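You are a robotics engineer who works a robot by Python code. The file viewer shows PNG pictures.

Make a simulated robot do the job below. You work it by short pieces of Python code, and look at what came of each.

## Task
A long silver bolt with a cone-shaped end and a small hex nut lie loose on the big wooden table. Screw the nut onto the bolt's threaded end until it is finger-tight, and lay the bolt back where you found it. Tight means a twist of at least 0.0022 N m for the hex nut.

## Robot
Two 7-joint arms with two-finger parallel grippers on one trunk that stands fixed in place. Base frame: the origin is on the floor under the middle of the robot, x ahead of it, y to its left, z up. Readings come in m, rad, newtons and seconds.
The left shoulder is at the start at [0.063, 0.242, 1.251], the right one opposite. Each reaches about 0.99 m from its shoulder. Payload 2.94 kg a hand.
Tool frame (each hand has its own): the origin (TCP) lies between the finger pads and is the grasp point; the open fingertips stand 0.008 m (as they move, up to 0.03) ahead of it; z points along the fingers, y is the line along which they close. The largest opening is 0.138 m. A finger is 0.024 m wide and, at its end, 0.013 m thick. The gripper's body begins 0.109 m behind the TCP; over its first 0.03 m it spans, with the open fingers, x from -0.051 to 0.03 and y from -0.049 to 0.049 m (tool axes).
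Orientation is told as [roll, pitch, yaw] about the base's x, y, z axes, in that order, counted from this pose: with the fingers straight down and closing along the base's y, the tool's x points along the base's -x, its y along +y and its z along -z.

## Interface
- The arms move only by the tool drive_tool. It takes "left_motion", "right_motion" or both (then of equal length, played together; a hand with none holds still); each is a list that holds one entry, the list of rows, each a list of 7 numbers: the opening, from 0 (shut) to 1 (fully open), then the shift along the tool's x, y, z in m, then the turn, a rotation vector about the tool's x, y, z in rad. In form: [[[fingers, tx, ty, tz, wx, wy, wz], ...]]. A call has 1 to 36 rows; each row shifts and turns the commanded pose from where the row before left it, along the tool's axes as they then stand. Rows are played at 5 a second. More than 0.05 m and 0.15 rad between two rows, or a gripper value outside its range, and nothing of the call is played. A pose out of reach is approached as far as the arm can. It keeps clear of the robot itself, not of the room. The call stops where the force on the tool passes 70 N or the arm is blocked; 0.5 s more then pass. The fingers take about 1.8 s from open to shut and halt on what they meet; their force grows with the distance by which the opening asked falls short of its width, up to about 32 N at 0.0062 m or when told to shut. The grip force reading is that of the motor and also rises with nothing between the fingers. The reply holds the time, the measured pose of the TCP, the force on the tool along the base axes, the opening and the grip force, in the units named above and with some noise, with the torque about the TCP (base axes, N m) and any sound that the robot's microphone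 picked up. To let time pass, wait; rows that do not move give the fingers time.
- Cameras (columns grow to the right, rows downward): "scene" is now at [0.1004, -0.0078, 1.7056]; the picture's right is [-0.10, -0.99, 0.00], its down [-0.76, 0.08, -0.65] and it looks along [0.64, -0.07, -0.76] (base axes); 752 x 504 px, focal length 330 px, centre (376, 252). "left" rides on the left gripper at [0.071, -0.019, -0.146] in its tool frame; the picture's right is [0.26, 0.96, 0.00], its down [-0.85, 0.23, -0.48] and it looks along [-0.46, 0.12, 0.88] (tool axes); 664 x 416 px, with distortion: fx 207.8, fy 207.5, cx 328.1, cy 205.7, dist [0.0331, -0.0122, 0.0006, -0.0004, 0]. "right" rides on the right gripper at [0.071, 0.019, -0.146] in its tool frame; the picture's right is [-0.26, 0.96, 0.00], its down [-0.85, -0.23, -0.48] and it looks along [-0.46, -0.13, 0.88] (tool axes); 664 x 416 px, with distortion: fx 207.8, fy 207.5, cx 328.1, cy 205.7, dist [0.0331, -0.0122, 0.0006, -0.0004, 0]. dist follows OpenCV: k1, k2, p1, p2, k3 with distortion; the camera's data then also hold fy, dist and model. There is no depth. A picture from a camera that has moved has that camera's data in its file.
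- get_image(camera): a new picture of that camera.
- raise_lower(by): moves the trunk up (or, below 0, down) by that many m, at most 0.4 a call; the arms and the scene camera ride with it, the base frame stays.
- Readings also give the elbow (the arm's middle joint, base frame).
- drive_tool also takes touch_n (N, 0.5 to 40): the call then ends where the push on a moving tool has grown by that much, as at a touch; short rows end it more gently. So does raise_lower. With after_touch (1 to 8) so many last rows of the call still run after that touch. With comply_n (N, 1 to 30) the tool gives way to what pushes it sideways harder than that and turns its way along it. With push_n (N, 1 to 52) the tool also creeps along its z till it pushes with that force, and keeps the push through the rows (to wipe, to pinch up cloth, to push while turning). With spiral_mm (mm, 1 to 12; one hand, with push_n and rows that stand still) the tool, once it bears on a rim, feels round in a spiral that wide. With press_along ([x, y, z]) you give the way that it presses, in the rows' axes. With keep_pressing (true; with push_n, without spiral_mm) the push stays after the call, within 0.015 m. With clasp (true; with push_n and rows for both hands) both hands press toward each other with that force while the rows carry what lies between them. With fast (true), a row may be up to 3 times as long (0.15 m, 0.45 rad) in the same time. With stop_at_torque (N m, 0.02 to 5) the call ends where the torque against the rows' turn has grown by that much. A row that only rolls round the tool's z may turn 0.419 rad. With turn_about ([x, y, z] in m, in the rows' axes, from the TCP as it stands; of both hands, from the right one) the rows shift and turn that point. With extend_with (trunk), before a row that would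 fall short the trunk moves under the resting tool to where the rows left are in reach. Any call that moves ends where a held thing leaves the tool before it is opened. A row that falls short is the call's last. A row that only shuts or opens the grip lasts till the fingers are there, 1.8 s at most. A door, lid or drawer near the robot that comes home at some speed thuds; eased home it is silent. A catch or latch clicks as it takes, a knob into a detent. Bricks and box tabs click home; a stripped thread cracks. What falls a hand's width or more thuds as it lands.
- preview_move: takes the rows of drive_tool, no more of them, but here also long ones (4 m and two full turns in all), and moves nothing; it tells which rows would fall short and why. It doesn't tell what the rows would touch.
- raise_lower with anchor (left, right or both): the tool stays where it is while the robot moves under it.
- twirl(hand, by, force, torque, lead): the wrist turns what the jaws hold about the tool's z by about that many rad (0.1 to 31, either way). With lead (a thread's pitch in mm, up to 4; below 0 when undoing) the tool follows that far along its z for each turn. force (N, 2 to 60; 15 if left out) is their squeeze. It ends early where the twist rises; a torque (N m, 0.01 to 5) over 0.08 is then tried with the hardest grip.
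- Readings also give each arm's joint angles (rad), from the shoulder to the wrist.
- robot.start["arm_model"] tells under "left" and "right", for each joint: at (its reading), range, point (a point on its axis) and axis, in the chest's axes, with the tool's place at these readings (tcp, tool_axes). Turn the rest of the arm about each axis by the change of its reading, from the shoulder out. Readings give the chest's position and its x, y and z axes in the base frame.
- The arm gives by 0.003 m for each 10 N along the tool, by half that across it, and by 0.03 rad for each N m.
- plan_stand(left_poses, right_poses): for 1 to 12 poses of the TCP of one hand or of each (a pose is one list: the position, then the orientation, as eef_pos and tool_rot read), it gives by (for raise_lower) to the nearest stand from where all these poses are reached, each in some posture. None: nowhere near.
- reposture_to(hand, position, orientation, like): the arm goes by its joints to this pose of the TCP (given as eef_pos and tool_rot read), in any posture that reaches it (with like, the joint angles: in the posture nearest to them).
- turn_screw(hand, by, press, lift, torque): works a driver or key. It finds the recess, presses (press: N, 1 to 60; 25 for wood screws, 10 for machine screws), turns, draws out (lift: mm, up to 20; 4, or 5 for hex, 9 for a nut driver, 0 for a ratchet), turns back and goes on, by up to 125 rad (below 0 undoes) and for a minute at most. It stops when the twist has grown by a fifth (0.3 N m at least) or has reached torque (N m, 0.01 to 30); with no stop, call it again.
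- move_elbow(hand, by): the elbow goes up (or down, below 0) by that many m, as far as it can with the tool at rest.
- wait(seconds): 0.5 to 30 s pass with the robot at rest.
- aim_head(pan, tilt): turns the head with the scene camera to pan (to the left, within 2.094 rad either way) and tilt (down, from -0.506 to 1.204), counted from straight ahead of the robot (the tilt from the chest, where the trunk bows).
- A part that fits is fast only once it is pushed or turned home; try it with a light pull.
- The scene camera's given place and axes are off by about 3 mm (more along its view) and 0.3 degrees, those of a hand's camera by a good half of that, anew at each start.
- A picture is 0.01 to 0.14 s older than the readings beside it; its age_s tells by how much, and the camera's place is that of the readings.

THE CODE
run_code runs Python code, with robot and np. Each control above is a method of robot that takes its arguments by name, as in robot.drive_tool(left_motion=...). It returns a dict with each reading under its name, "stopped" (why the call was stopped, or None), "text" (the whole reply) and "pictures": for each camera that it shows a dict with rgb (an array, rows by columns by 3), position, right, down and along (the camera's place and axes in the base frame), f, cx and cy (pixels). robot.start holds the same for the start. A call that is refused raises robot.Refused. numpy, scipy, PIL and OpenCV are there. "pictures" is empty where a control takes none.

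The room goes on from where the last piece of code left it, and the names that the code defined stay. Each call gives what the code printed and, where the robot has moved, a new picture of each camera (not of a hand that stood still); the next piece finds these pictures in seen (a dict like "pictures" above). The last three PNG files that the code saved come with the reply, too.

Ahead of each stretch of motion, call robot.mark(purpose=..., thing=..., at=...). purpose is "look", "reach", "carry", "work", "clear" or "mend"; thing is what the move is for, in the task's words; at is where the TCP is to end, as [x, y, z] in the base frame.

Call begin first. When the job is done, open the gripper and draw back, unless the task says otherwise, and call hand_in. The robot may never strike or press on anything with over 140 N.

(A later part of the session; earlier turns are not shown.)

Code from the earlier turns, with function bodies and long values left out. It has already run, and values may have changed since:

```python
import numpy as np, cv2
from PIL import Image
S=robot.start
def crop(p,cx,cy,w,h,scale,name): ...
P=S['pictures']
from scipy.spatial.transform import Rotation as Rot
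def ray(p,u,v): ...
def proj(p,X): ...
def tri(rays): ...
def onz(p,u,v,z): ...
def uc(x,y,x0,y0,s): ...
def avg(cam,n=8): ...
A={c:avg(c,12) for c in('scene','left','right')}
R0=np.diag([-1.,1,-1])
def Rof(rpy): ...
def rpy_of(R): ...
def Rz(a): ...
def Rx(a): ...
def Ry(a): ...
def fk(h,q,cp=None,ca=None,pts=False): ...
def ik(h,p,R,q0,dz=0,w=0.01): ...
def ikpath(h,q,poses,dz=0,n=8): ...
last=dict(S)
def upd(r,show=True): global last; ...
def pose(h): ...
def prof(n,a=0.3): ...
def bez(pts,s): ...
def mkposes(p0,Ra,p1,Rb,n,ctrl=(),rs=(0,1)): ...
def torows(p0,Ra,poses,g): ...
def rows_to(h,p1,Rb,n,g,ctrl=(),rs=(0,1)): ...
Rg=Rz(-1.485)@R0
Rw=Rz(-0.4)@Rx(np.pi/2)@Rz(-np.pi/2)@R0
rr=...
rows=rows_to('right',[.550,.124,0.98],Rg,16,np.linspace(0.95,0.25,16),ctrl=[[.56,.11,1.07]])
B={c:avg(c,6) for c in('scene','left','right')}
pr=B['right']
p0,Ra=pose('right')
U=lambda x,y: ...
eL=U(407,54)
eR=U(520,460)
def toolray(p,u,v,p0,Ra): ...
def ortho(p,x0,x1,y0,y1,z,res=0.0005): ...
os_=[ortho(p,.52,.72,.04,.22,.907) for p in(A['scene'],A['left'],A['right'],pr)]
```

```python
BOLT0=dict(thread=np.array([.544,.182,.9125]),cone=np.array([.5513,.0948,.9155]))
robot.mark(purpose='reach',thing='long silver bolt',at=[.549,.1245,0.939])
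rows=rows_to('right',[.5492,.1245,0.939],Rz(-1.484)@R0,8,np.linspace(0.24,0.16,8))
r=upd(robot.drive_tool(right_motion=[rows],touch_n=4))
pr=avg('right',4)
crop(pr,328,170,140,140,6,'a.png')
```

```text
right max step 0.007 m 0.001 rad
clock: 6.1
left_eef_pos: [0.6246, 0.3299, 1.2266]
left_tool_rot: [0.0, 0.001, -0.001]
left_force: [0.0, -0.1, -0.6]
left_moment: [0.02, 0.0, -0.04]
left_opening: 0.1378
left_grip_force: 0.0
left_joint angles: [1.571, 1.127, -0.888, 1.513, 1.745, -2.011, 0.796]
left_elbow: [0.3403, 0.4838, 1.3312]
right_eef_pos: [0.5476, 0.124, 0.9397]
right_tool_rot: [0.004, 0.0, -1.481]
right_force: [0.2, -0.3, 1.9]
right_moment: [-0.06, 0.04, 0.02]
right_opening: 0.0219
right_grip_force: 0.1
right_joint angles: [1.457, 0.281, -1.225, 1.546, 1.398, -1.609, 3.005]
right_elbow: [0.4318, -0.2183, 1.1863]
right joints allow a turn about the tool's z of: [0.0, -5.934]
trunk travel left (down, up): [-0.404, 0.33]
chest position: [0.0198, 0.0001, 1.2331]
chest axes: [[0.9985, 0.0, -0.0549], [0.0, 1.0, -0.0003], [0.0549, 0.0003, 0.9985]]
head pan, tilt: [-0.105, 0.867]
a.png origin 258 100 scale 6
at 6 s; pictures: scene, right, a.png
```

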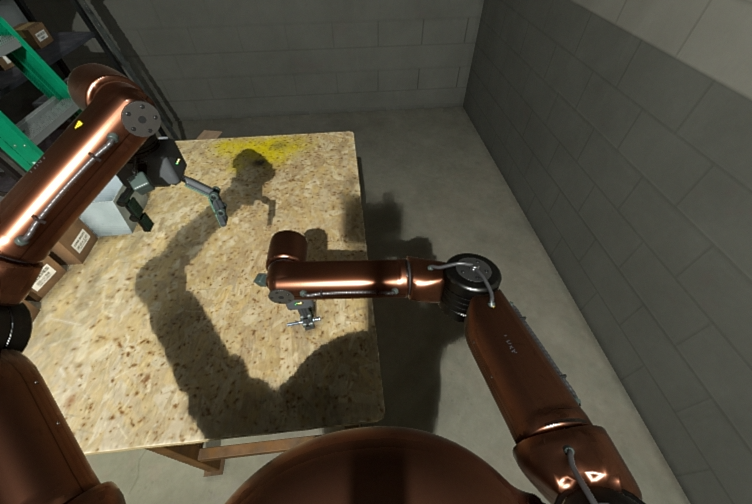

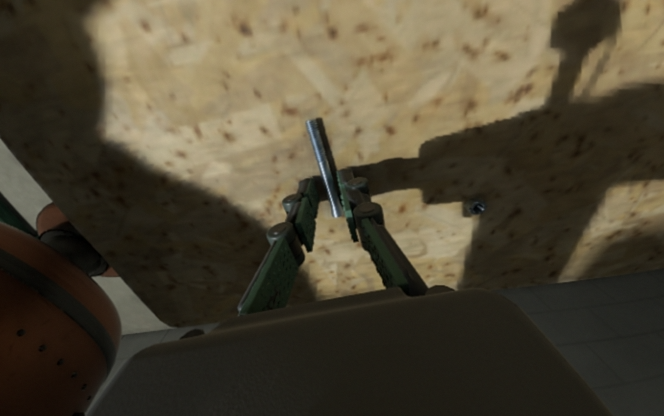

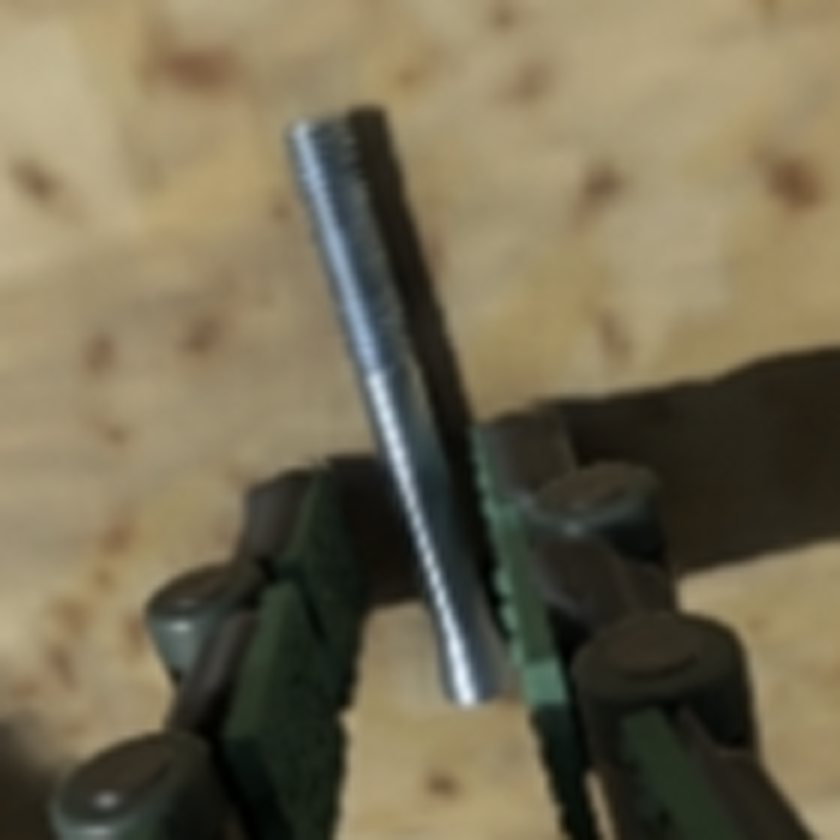

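```python
r=upd(robot.drive_tool(right_motion=[[[0.08,0,0.0007,-0.0005,0,0,0],[0,0,0,0,0,0,0],[0,0,0,0,0,0,0]]]))
GR=pose('right')
pr=avg('right',6);prg=pr
crop(pr,328,170,140,140,6,'a.png')
```

```text
clock: 7.2
left_eef_pos: [0.6245, 0.3299, 1.2266]
left_tool_rot: [0.0, 0.002, -0.001]
left_force: [-1.1, -0.5, 0.3]
left_mean force: [-0.04, -0.07, 0.09]
left_moment: [0.03, -0.01, 0.02]
left_opening: 0.1378
left_grip_force: 0.0
left_joint angles: [1.571, 1.127, -0.888, 1.513, 1.745, -2.011, 0.796]
left_elbow: [0.3403, 0.4838, 1.3312]
right_eef_pos: [0.5479, 0.1241, 0.9399]
right_tool_rot: [0.003, 0.002, -1.492]
right_force: [-0.1, 0.1, 0.5]
right_mean force: [-0.44, 0.21, 0.28]
right_moment: [0.04, 0.0, -0.01]
right_opening: 0.009
right_grip_force: 31.4
right_joint angles: [1.457, 0.279, -1.225, 1.541, 1.398, -1.609, 3.009]
right_elbow: [0.4318, -0.2183, 1.1863]
right joints allow a turn about the tool's z of: [0.0, -5.934]
trunk travel left (down, up): [-0.404, 0.33]
chest position: [0.0197, 0.0001, 1.2331]
chest axes: [[0.9985, 0.0, -0.0548], [0.0, 1.0, -0.0003], [0.0548, 0.0003, 0.9985]]
head pan, tilt: [-0.105, 0.867]
a.png origin 258 100 scale 6
at 7 s; pictures: scene, right, a.png
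```

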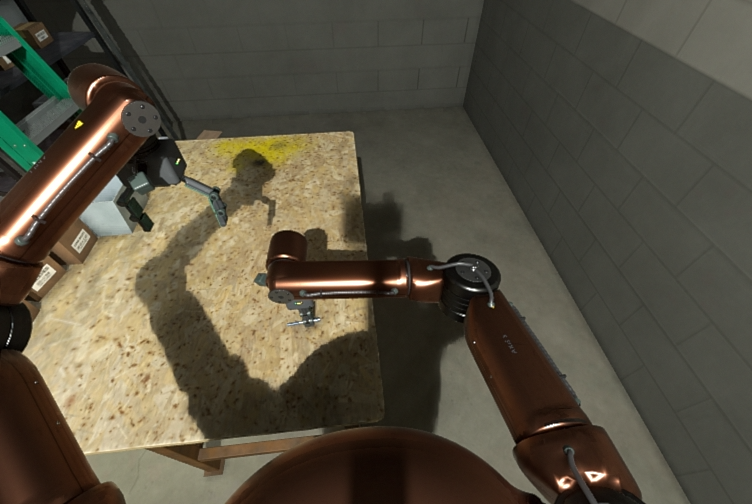

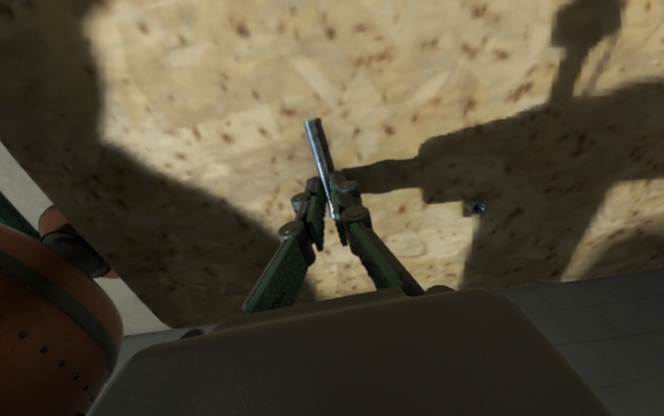

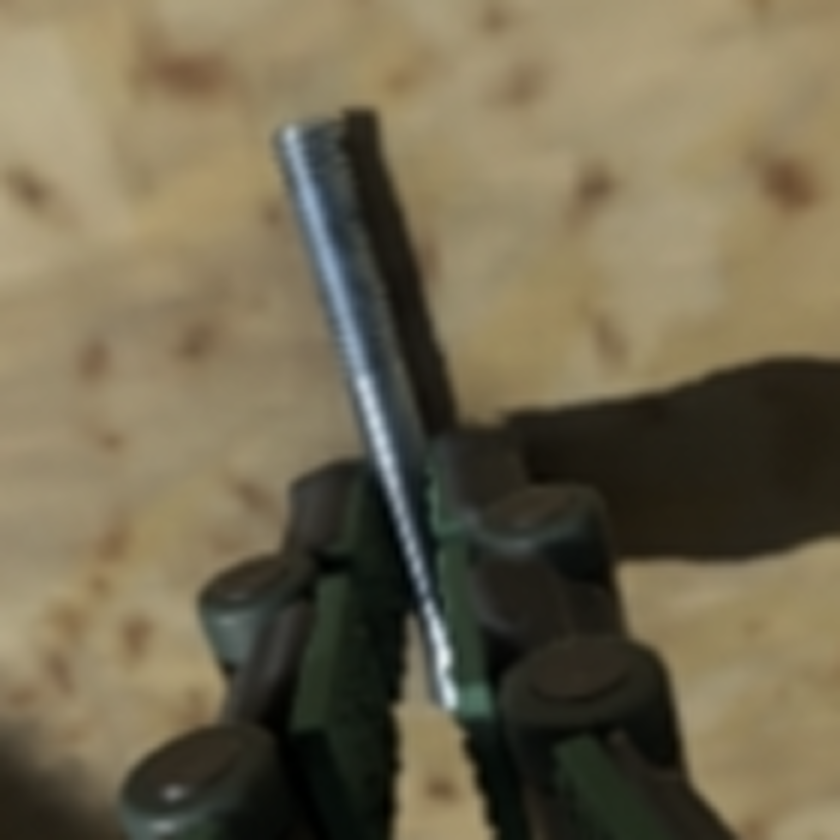

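```python
def enh(im,g=0.6):
    x=im.astype(float);x=(x-x.min())/(x.max()-x.min());return (255*x**g).astype(np.uint8)
prg=avg('right',12)
os_=[enh(ortho(p,.666,.696,.064,.094,.916,res=0.0001)) for p in(A['right'],B['right'],prg,A['left'])]
Image.fromarray(np.hstack(os_)).save('c.png')
Rw=Rz(-0.3)@Rx(np.pi/2)@Rz(-np.pi/2)@R0@Ry(0.025)
rr=rows_to('right',[.51,.08,1.0],Rw,18,0,ctrl=[[.548,.124,1.0]],rs=(0.08,1))
print(robot.preview_move(right_motion=[rr])['text'])
```

```text
right max step 0.007 m 0.126 rad
every row is in reach
at 7 s; pictures: scene, c.png
```

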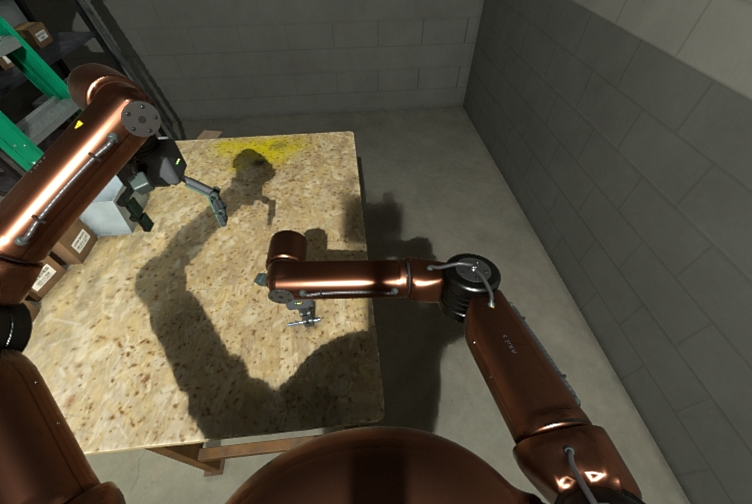

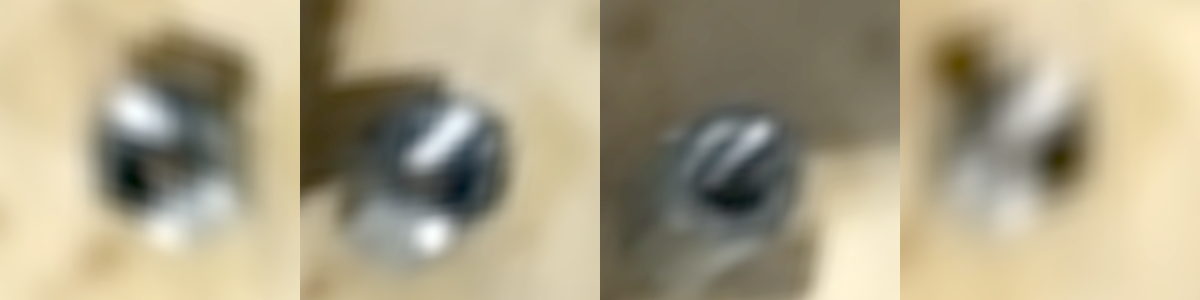

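```python
robot.mark(purpose='carry',thing='long silver bolt',at=[.51,.08,1.0])
rr=rows_to('right',[.51,.08,1.0],Rw,18,0,ctrl=[[.548,.124,1.0]],rs=(0.08,1))+[[0,0,0,0,0,0,0]]*3
rl=[[1,0,0,0,0,0,0]]*5+rows_to('left',[.681,.080,0.972],Rz(0.1)@R0,16,np.linspace(0.95,0.25,16),ctrl=[[.69,.11,1.09]])
pv=robot.preview_move(right_motion=[rr],left_motion=[rl]);print(pv['text'])
if 'every row' in pv['text']:
    r=upd(robot.drive_tool(right_motion=[rr],left_motion=[rl]))
    C={c:avg(c,10) for c in('scene','left','right')}
    crop(C['left'],328,180,100,80,10,'a.png')
    crop(C['right'],328,170,140,140,6,'b.png')
```

```text
right max step 0.007 m 0.126 rad
left max step 0.036 m 0.008 rad
every row is in reach
clock: 12.0
left_eef_pos: [0.683, 0.0771, 0.9722]
left_tool_rot: [0.0, 0.0, 0.097]
left_force: [-0.3, -0.3, 1.0]
left_moment: [0.02, -0.02, -0.02]
left_opening: 0.0346
left_grip_force: 0.1
left_joint angles: [1.511, 0.616, -1.295, 1.372, 1.567, -1.524, 1.15]
left_elbow: [0.4272, 0.3292, 1.2451]
right_eef_pos: [0.5088, 0.0802, 0.9978]
right_tool_rot: [3.139, 1.541, 1.272]
right_force: [-0.9, 0.8, -0.6]
right_moment: [0.02, -0.02, -0.02]
right_opening: 0.009
right_grip_force: 31.6
right_joint angles: [0.288, 0.421, -0.531, 2.124, 1.372, -0.606, 2.424]
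right_elbow: [0.1597, -0.3785, 0.9001]
left joints allow a turn about the tool's z of: [4.014, -1.745]
right joints allow a turn about the tool's z of: [0.698, -6.283]
trunk travel left (down, up): [-0.404, 0.33]
chest position: [0.0195, 0.0004, 1.2341]
chest axes: [[0.9985, 0.0, -0.0541], [0.0, 1.0, 0.0], [0.0541, 0.0, 0.9985]]
head pan, tilt: [-0.105, 0.867]
a.png origin 278 140 scale 10
b.png origin 258 100 scale 6
at 12 s; pictures: scene, right, left, a.png, b.png
```

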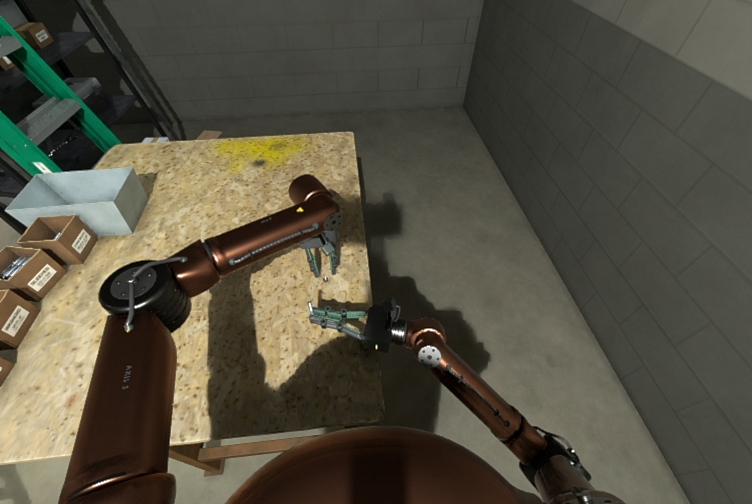

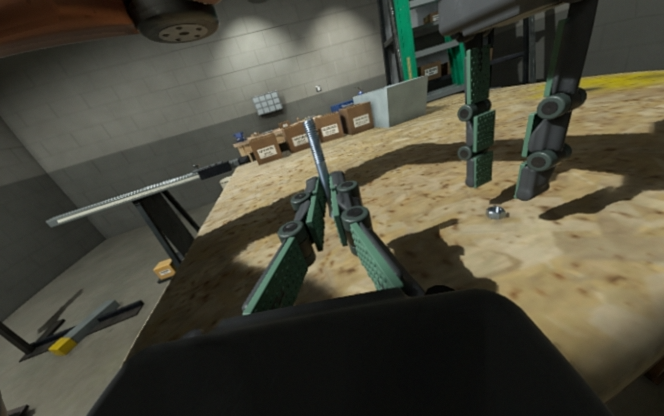

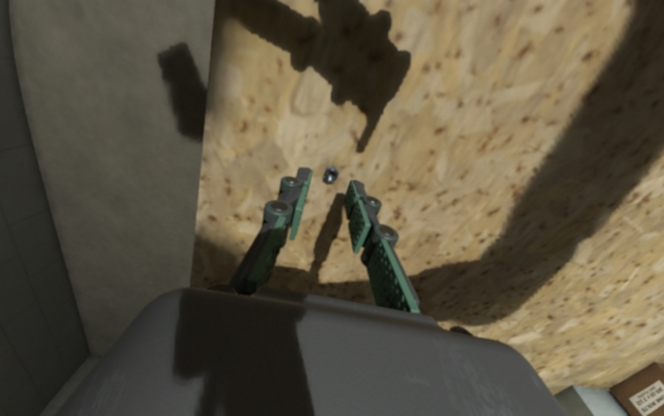

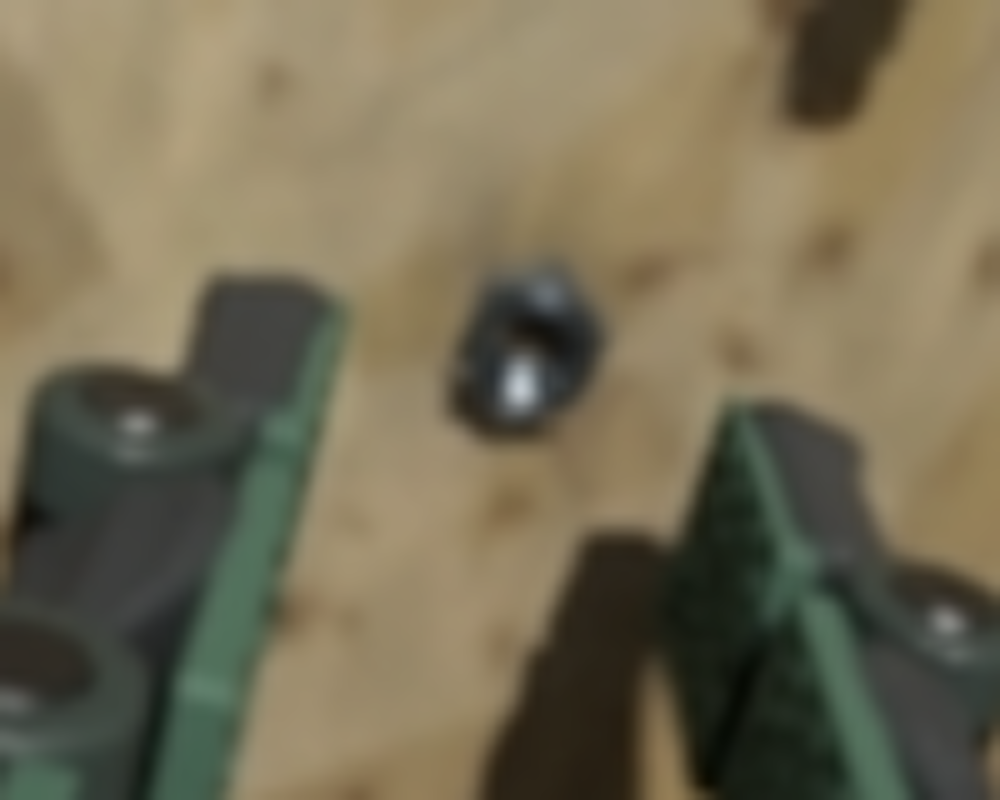

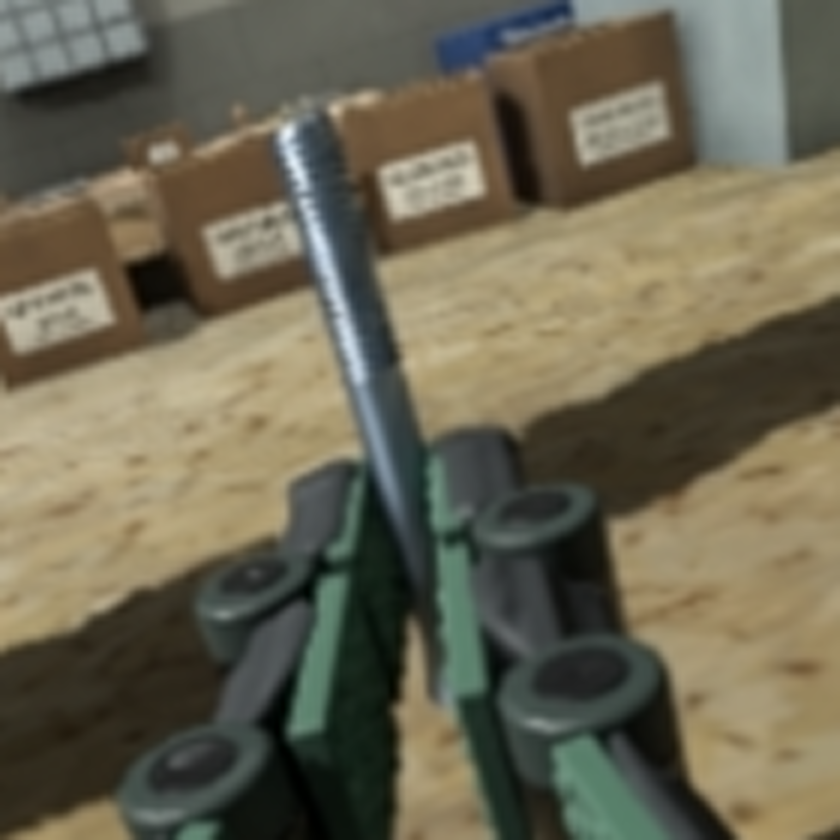

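```python
crop(C['left'],331,175,32,32,25,'a.png')
crop(C['right'],497,212,36,28,25,'b.png')
print(tri([ray(C['left'],330.5,174.5),ray(C['right'],495.5,212)]))
os_=[enh(ortho(p,.666,.696,.064,.094,z,res=0.00006),0.7) for p,z in((C['left'],.913),(C['right'],.909))]
Image.fromarray(np.hstack(os_)).save('c.png')
```

```text
a.png origin 315 159 scale 25
b.png origin 479 198 scale 25
(array([0.68  , 0.0804, 0.9147]), [0.0013, 0.0013])
at 12 s; pictures: a.png, b.png, c.png
```

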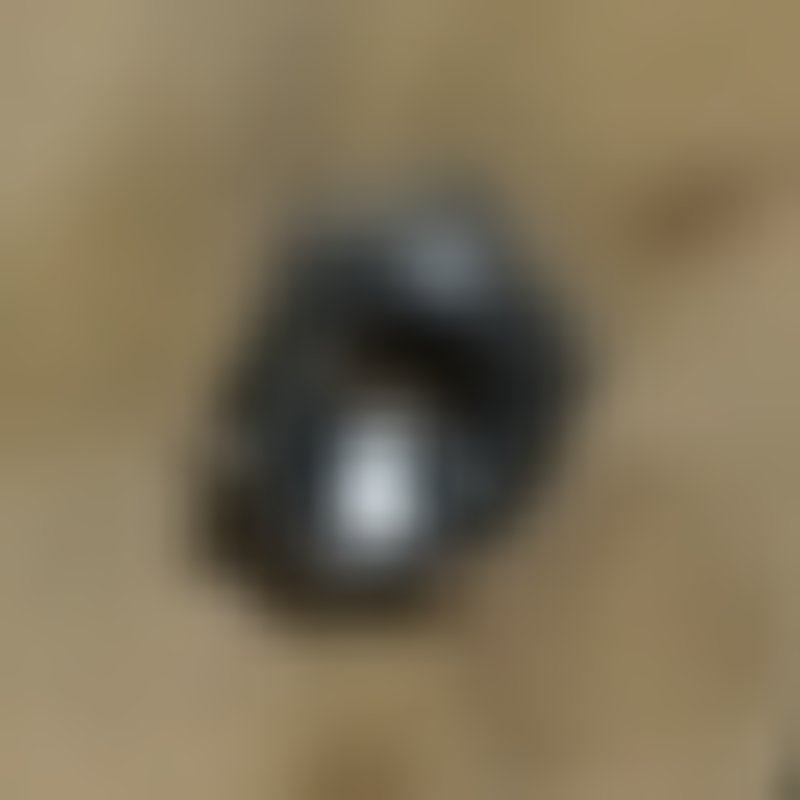

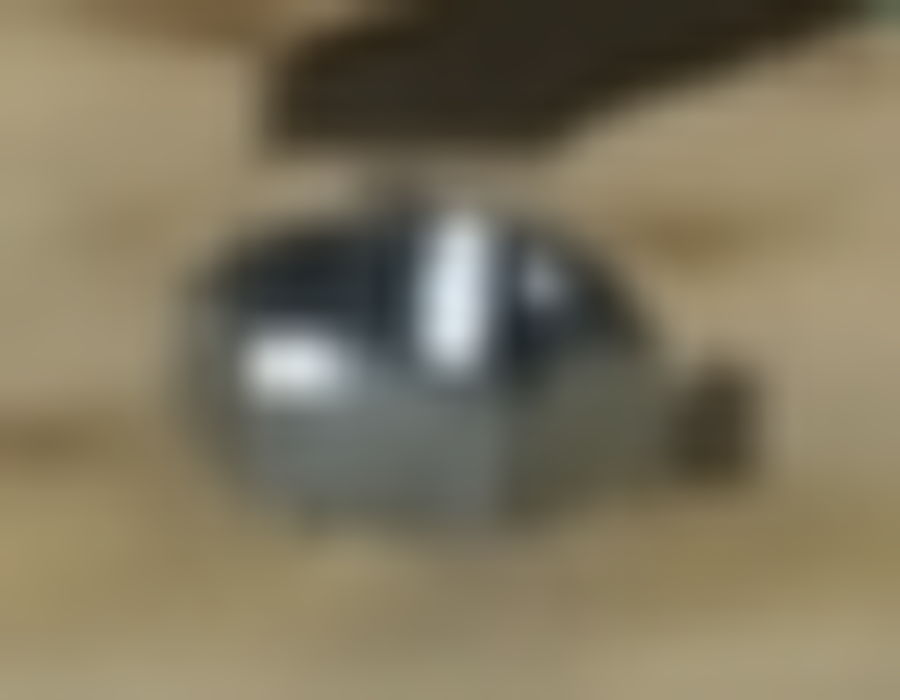

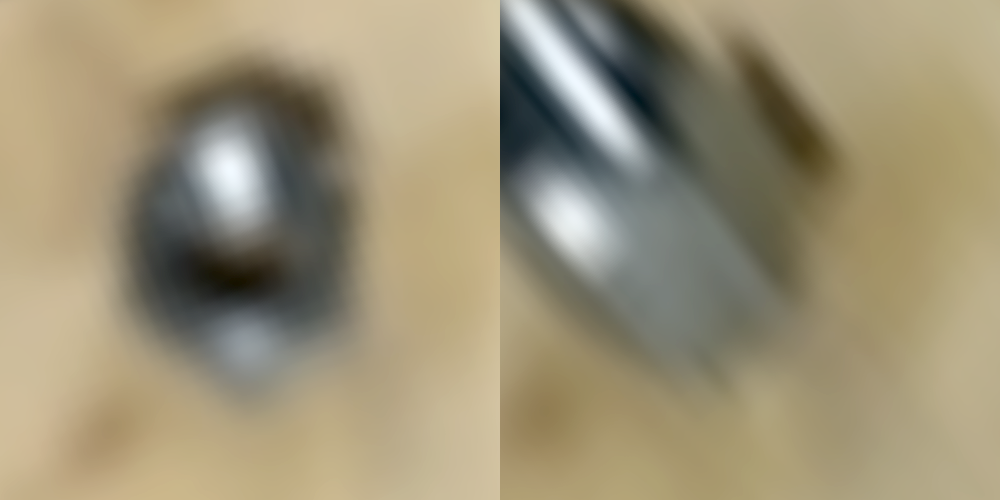

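```python
pl=C['left'];p0,Ra=pose('left')
print('cam in tool',Ra.T@(pl['position']-p0))
for uv in((347,297),(727,400)):
    o,d=toolray(pl,*uc(*uv,278,140,10),p0,Ra);print(o+d*(.0295-o[2])/d[2])
def overlay(p,cx,cy,w,h,s,polys,g=None):
    x0=int(cx-w//2);y0=int(cy-h//2)
    c=cv2.resize(p['rgb'][y0:y0+h,x0:x0+w],None,fx=s,fy=s,interpolation=cv2.INTER_CUBIC)
    if g: c=enh(c,g)
    c=np.ascontiguousarray(c)
    for X,col in polys:
        uv=(proj(p,np.array(X))-[x0,y0]+.5)*s-.5
        cv2.polylines(c,[np.round(uv*8).astype(np.int32)],False,col,1,cv2.LINE_AA,3)
    return c
def hexp(c,R,af=.013,h=.0065,col=(255,0,0)):
    a=np.arange(7)*np.pi/3;r=af/np.sqrt(3)
    lo=np.stack([r*np.cos(a),r*np.sin(a),0*a-h/2],1);hi=lo+[0,0,h]
    b=np.linspace(0,2*np.pi,25);ci=np.stack([.0036*np.cos(b),.0036*np.sin(b),0*b+h/2],1)
    return [(c+x@R.T,col) for x in[lo,hi,ci]+[np.array([lo[i],hi[i]]) for i in range(6)]]
H=hexp(np.array([.6806,.0796,.9125]),Rz(.07))
H2=hexp(onz(C['right'],495.4,212.2,.9125),Rz(.07));print(onz(C['right'],495.4,212.2,.9125))
Image.fromarray(np.hstack([overlay(pl,331,175,30,30,20,H),overlay(C['right'],497,212,30,30,20,H2)])).save('a.png')
```

```text
cam in tool [ 0.0713 -0.0188 -0.1448]
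[ 0.0119 -0.0171  0.0295]
[0.0115 0.0178 0.0295]
[0.6814 0.0832 0.9125]
at 12 s; pictures: a.png
```

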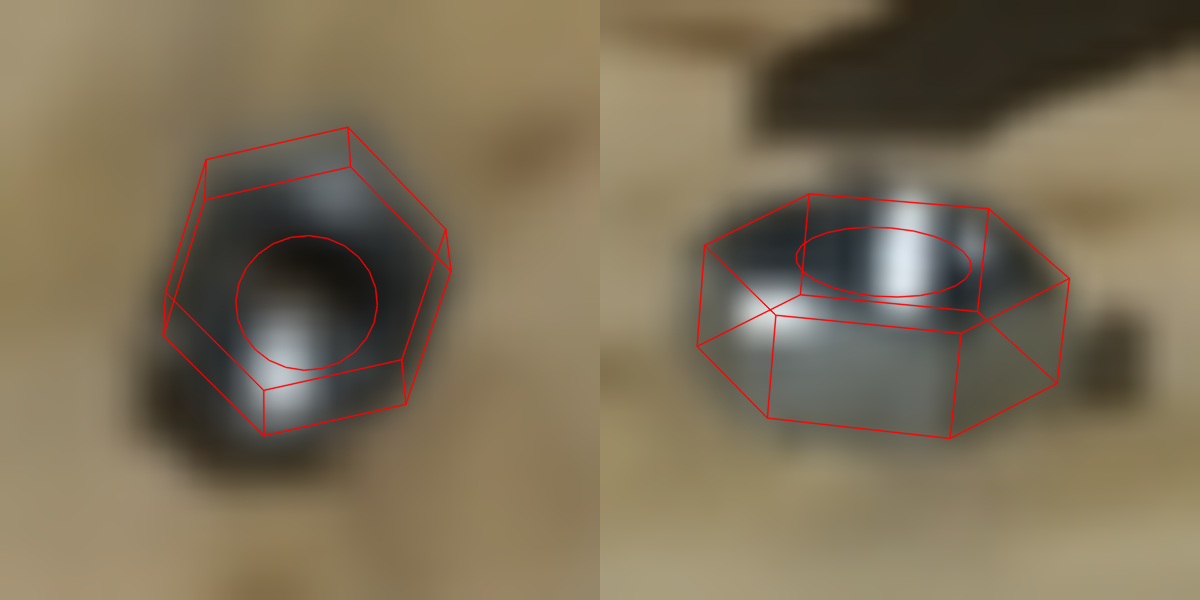

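```python
for i in range(3):
    q=robot.get_image(camera='left')['pictures']['left'];print(q['position'],q['along'])
def camR(p): return np.stack([p['right'],p['down'],p['along']],1)
def orth(M):
    u,_,v=np.linalg.svd(M);return u@v
CT={'left':(np.array([.071,-.019,-.146]),orth(np.array([[.2630,.9648,0],[-.8486,.2313,-.4758],[-.4590,.1251,.8796]]).T)),
    'right':(np.array([.071,.019,-.146]),orth(np.array([[-.2635,.9647,0],[-.8486,-.2318,-.4756],[-.4588,-.1253,.8797]]).T))}
def pose_cam(h,p=None):
    if p is None: p=robot.get_image(camera=h)['pictures'][h]
    R=orth(camR(p))@CT[h][1].T;return p['position']-R@CT[h][0],R
for h in('left','right'):
    a,b=pose_cam(h);print(h,a,rpy_of(b),pose(h)[0],Rot.from_matrix(b.T@pose(h)[1]).as_rotvec())
def sync(h):
    a,b=pose_cam(h);last[h+'_eef_pos']=a;last[h+'_tool_rot']=rpy_of(b)
sync('left')
robot.mark(purpose='reach',thing='small hex nut',at=[.6806,.0794,0.9395])
rows=rows_to('left',[.6805,.0793,0.9405],Rz(0.075)@R0,7,np.linspace(0.24,0.17,7))
r=upd(robot.drive_tool(left_motion=[rows],touch_n=4))
D={c:avg(c,10) for c in('left','right')}
a,b=pose_cam('left',D['left']);print(a,rpy_of(b))
Hc=hexp(a+b@[0,0,a[2]-.9125],b@R0.T)
Image.fromarray(np.hstack([overlay(D['left'],328,187,60,60,12,Hc),overlay(D['right'],497,205,60,60,12,[])])).save('a.png')
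```

```text
[0.6139 0.0515 1.117 ] [ 0.4432  0.1673 -0.8807]
[0.6139 0.0515 1.117 ] [ 0.4432  0.1673 -0.8807]
[0.6139 0.0515 1.117 ] [ 0.4432  0.1673 -0.8807]
left [0.6825 0.077  0.9708] [-0.0011  0.0022  0.0957] [0.683  0.0771 0.9722] [-0.0011 -0.0022 -0.0013]
right [0.5108 0.0807 0.9966] [3.0868 1.5397 1.2183] [0.5088 0.0802 0.9978] [ 0.0015 -0.0013  0.0017]
left max step 0.006 m 0.004 rad
clock: 14.0
left_eef_pos: [0.6801, 0.081, 0.9422]
left_tool_rot: [-0.003, -0.005, 0.082]
left_force: [0.0, 0.1, 0.0]
left_moment: [-0.01, -0.04, 0.01]
left_opening: 0.0232
left_grip_force: 0.0
left_joint angles: [1.468, 0.614, -1.311, 1.388, 1.529, -1.485, 1.14]
left_elbow: [0.4261, 0.3355, 1.2289]
right_eef_pos: [0.5088, 0.0802, 0.9979]
right_tool_rot: [3.128, 1.542, 1.261]
right_force: [0.4, 0.0, -0.5]
right_moment: [0.01, -0.01, 0.01]
right_opening: 0.009
right_grip_force: 32.7
right_joint angles: [0.288, 0.421, -0.531, 2.124, 1.372, -0.606, 2.424]
right_elbow: [0.1597, -0.3785, 0.9001]
left joints allow a turn about the tool's z of: [4.014, -1.92]
trunk travel left (down, up): [-0.404, 0.33]
chest position: [0.0195, 0.0004, 1.2341]
chest axes: [[0.9985, 0.0, -0.0541], [0.0, 1.0, 0.0001], [0.0541, -0.0001, 0.9985]]
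head pan, tilt: [-0.105, 0.867]
[0.6808 0.0817 0.943 ] [ 0.0007 -0.0044  0.0794]
at 14 s; pictures: scene, left, a.png
```

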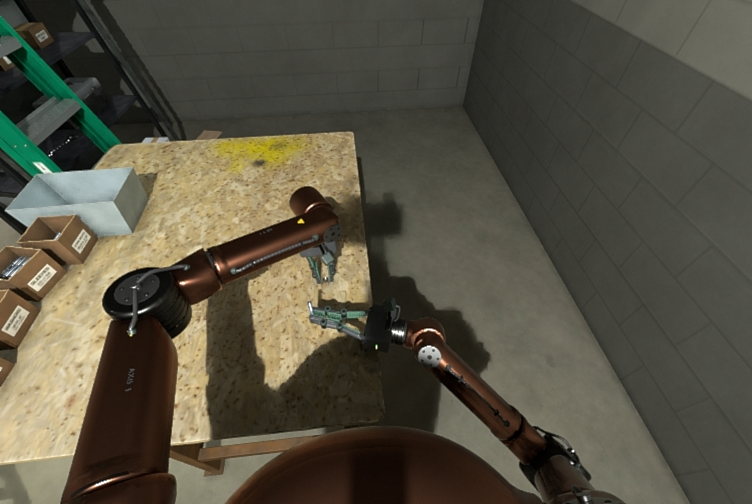

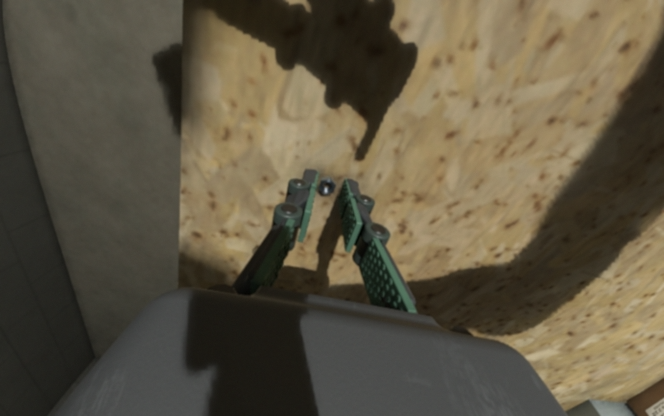

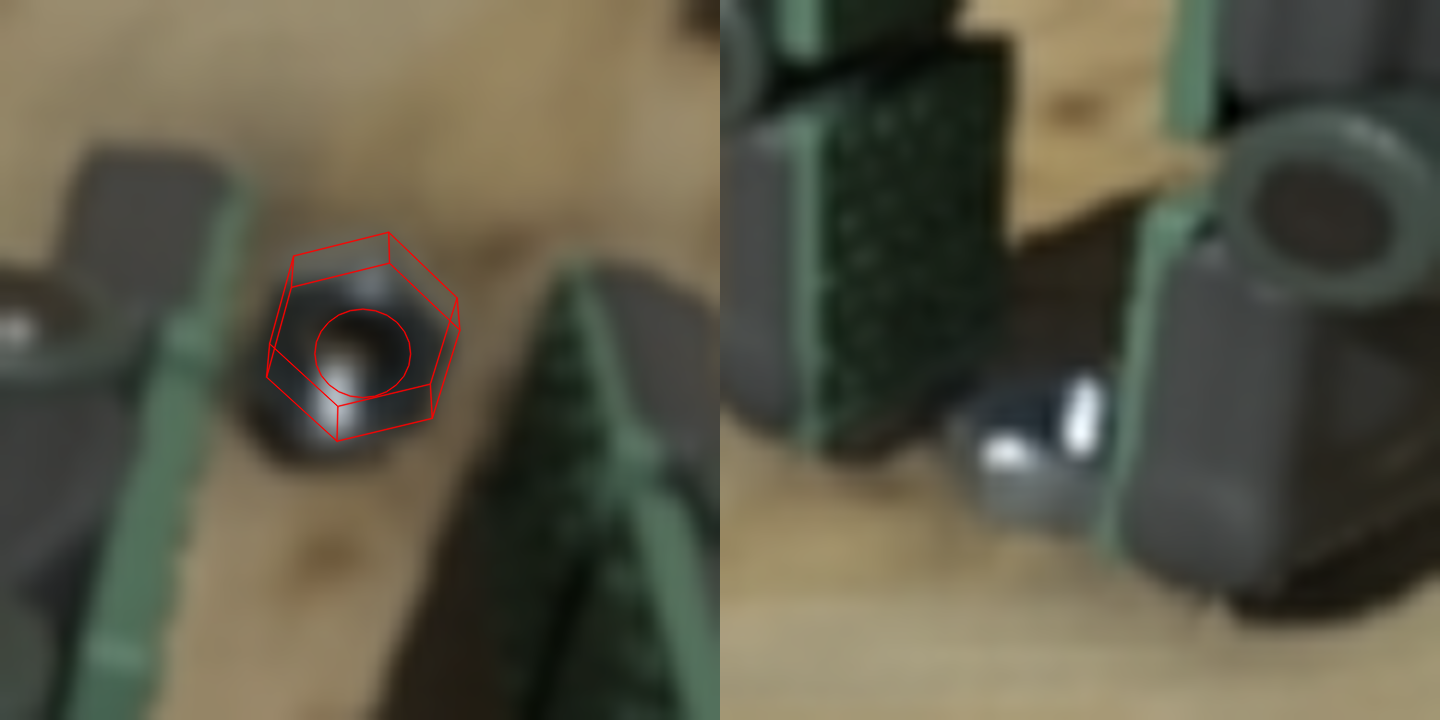

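```python
g=0.17
rows=[[g,0,-0.0006,0.001,0,0,0],[g,0,-0.0006,0.001,0,0,0],[g,0,0,0.0006,0,0,0],[g,0,0,0.0004,0,0,0]]
r=upd(robot.drive_tool(left_motion=[rows],touch_n=2))
def toolcam(h,p):
    q=dict(p);q['position']=CT[h][0];q['right'],q['down'],q['along']=CT[h][1].T;return q
D={c:avg(c,10) for c in('left','right')}
Hc=hexp(np.array([0,0,.0272]),R0)
w=last['left_opening']/2
F=[(np.array([[.012,s*w,.01],[.012,s*w,.0297],[-.012,s*w,.0297]]),(255,255,0)) for s in(-1,1)]
Image.fromarray(np.hstack([overlay(toolcam('left',D['left']),328,187,60,60,12,Hc+F),overlay(D['right'],497,205,60,60,12,[])])).save('a.png')
```

```text
clock: 15.0
left_eef_pos: [0.6796, 0.081, 0.9392]
left_tool_rot: [-0.003, -0.005, 0.082]
left_force: [-0.3, -0.6, -0.1]
left_moment: [0.0, -0.04, -0.01]
left_opening: 0.0232
left_grip_force: 0.1
left_joint angles: [1.464, 0.613, -1.312, 1.388, 1.524, -1.482, 1.143]
left_elbow: [0.4262, 0.3339, 1.2272]
right_eef_pos: [0.5089, 0.0803, 0.9979]
right_tool_rot: [3.128, 1.542, 1.261]
right_force: [-0.4, 0.4, -0.4]
right_moment: [-0.02, 0.0, -0.01]
right_opening: 0.009
right_grip_force: 31.9
right_joint angles: [0.288, 0.421, -0.531, 2.124, 1.372, -0.606, 2.424]
right_elbow: [0.1597, -0.3785, 0.9001]
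left joints allow a turn about the tool's z of: [4.014, -1.92]
trunk travel left (down, up): [-0.404, 0.33]
chest position: [0.0195, 0.0005, 1.2341]
chest axes: [[0.9985, 0.0, -0.0541], [0.0, 1.0, 0.0], [0.0541, 0.0, 0.9985]]
head pan, tilt: [-0.105, 0.867]
at 15 s; pictures: scene, a.png
```

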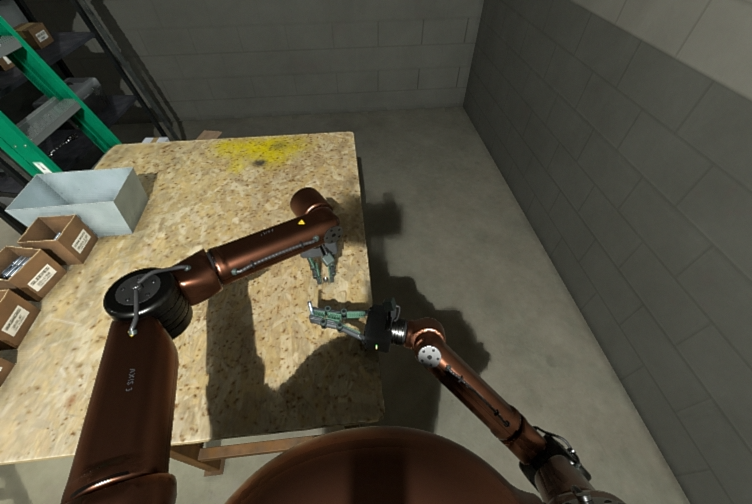

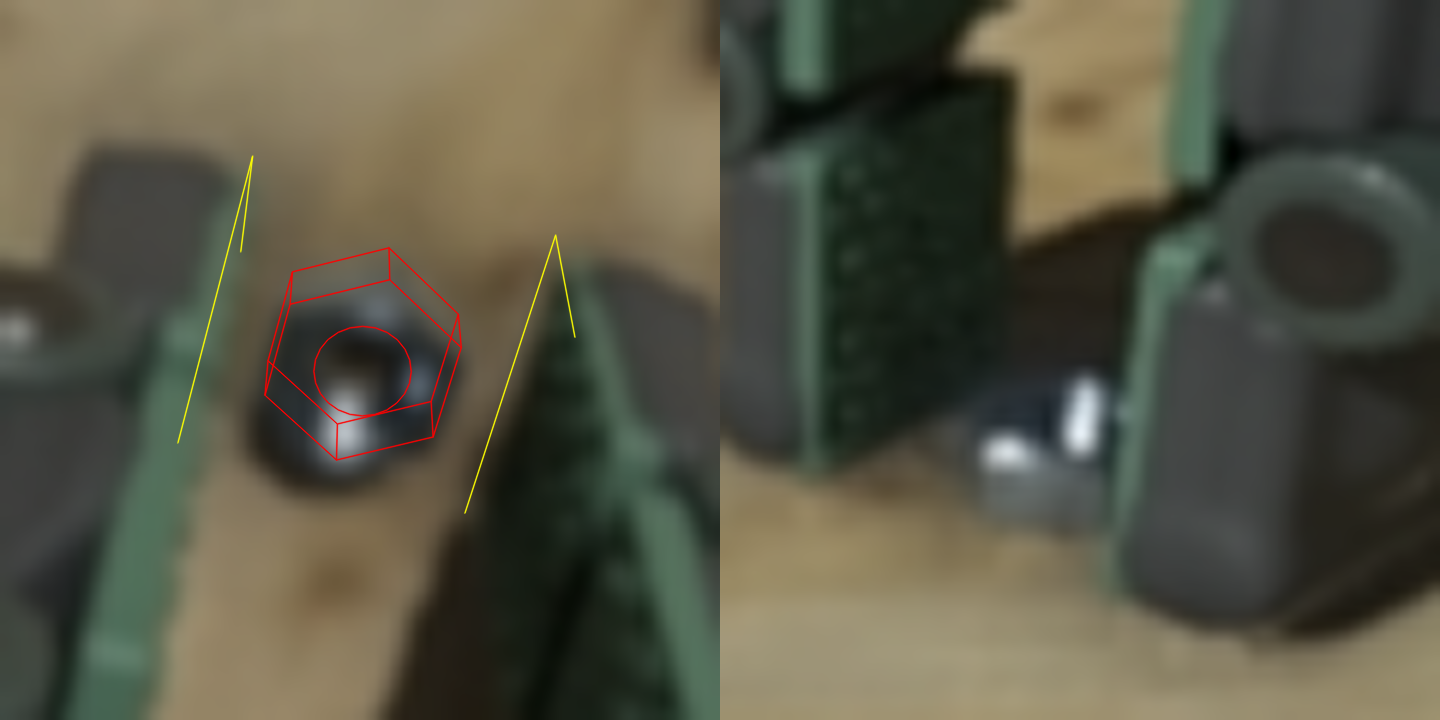

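```python
r=upd(robot.drive_tool(left_motion=[[[0.11,0,-0.0005,0,0,0,0],[0,0,0,0,0,0,0],[0,0,0,0,0,0,0]]]))
D={c:avg(c,10) for c in('left','right')}
w=last['left_opening']/2
F=[(np.array([[.012,s*w,.01],[.012,s*w,.0297],[-.012,s*w,.0297]]),(255,255,0)) for s in(-1,1)]
Image.fromarray(np.hstack([overlay(toolcam('left',D['left']),328,187,60,60,12,Hc+F,0.7),overlay(D['right'],497,205,60,60,12,[],0.7)])).save('a.png')
```

```text
clock: 16.4
left_eef_pos: [0.6811, 0.0789, 0.9383]
left_tool_rot: [-0.003, -0.005, 0.082]
left_force: [0.3, -0.6, 0.5]
left_mean force: [0.2, -0.27, -0.05]
left_moment: [0.0, 0.0, -0.01]
left_opening: 0.0145
left_grip_force: 31.8
left_joint angles: [1.464, 0.607, -1.312, 1.382, 1.524, -1.482, 1.141]
left_elbow: [0.4272, 0.3349, 1.2268]
right_eef_pos: [0.5089, 0.0803, 0.9979]
right_tool_rot: [3.128, 1.542, 1.261]
right_force: [-0.2, -0.9, -0.5]
right_mean force: [-0.26, -0.15, -0.09]
right_moment: [0.01, 0.0, -0.01]
right_opening: 0.009
right_grip_force: 31.9
right_joint angles: [0.288, 0.421, -0.531, 2.124, 1.372, -0.606, 2.424]
right_elbow: [0.1597, -0.3785, 0.9001]
left joints allow a turn about the tool's z of: [4.014, -1.92]
trunk travel left (down, up): [-0.404, 0.33]
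chest position: [0.0195, 0.0005, 1.2341]
chest axes: [[0.9985, 0.0, -0.0541], [0.0, 1.0, 0.0], [0.0541, 0.0, 0.9985]]
head pan, tilt: [-0.105, 0.867]
at 16 s; pictures: scene, left, a.png
```

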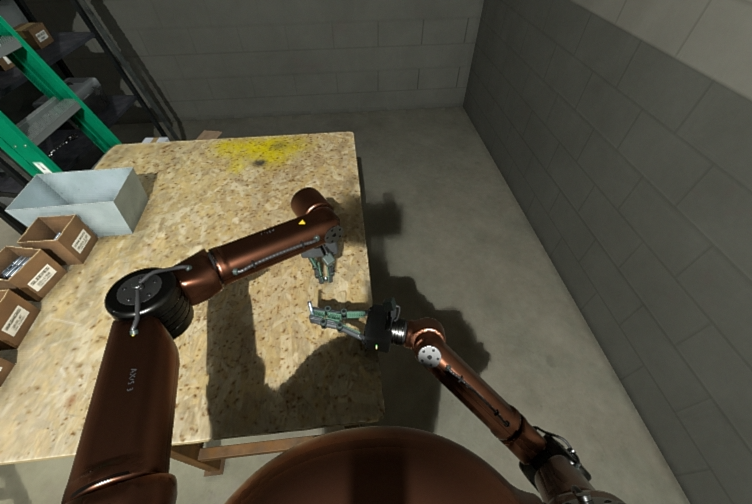

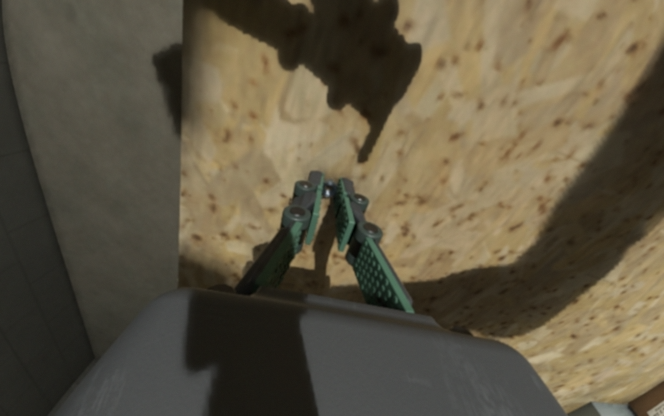

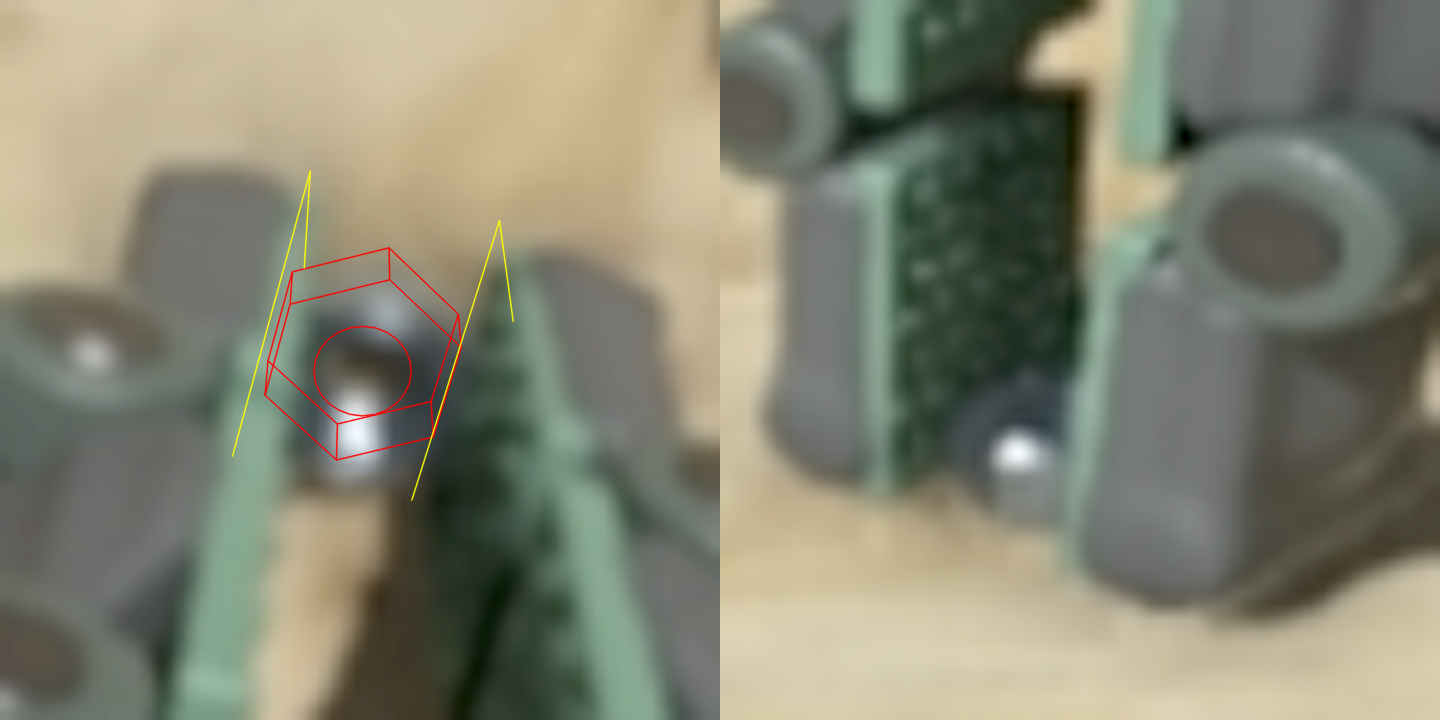

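```python
pR,RR=pose('right');tip=pR+RR@[.058,0,.0265];print('tip',tip,'axis',RR@[1,0,.025])
tgt=tip+[0,0,.0297+.028]
rl=rows_to('left',tgt,Rz(1.15)@R0,16,0,ctrl=[[.681,.079,1.08],[.60,.09,1.13]])
pv=robot.preview_move(left_motion=[rl]);print(pv['text'])
q=ikpath('left',np.array(last['left_joint angles']),[(tgt,Rz(1.15)@R0)])
if 'every row' in pv['text']:
    robot.mark(purpose='carry',thing='small hex nut',at=[float(x) for x in tip+[0,0,.0297]])
    r=upd(robot.drive_tool(left_motion=[rl]))
    E={c:avg(c,10) for c in('scene','left','right')}
    crop(E['left'],328,175,90,80,10,'a.png')
    crop(E['right'],310,110,120,130,7,'b.png')
    crop(E['scene'],312,295,60,70,12,'c.png')
```

```text
tip [0.5161 0.104  1.0566] axis [-0.0015 -0.0035  1.0003]
left max step 0.026 m 0.085 rad
every row is in reach
left [0.5161 0.104  1.1143] q [ 1.65  0.98 -1.15  2.04  1.84 -1.65  2.59] err 0.0000 0.0001 elbow [0.38 0.43 1.34] wrist [0.52 0.1  1.37]
clock: 20.2
left_eef_pos: [0.5154, 0.1053, 1.1152]
left_tool_rot: [0.002, -0.001, 1.151]
left_force: [-0.7, 0.1, -0.5]
left_moment: [0.02, 0.0, 0.01]
left_opening: 0.0145
left_grip_force: 31.8
left_joint angles: [1.667, 0.979, -1.166, 2.04, 1.85, -1.642, 2.588]
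left_elbow: [0.3738, 0.4324, 1.3394]
right_eef_pos: [0.5089, 0.0803, 0.9979]
right_tool_rot: [3.126, 1.541, 1.259]
right_force: [-0.2, -0.4, -0.7]
right_moment: [0.0, 0.0, 0.01]
right_opening: 0.009
right_grip_force: 32.0
right_joint angles: [0.29, 0.421, -0.529, 2.128, 1.367, -0.607, 2.431]
right_elbow: [0.1582, -0.3803, 0.9009]
left joints allow a turn about the tool's z of: [5.585, -0.349]
trunk travel left (down, up): [-0.404, 0.33]
chest position: [0.0196, 0.0005, 1.2326]
chest axes: [[0.9985, 0.0, -0.0549], [0.0, 1.0, 0.0], [0.0549, 0.0, 0.9985]]
head pan, tilt: [-0.105, 0.867]
a.png origin 283 135 scale 10
b.png origin 250 45 scale 7
c.png origin 282 260 scale 12
at 20 s; pictures: scene, left, a.png, b.png, c.png
```

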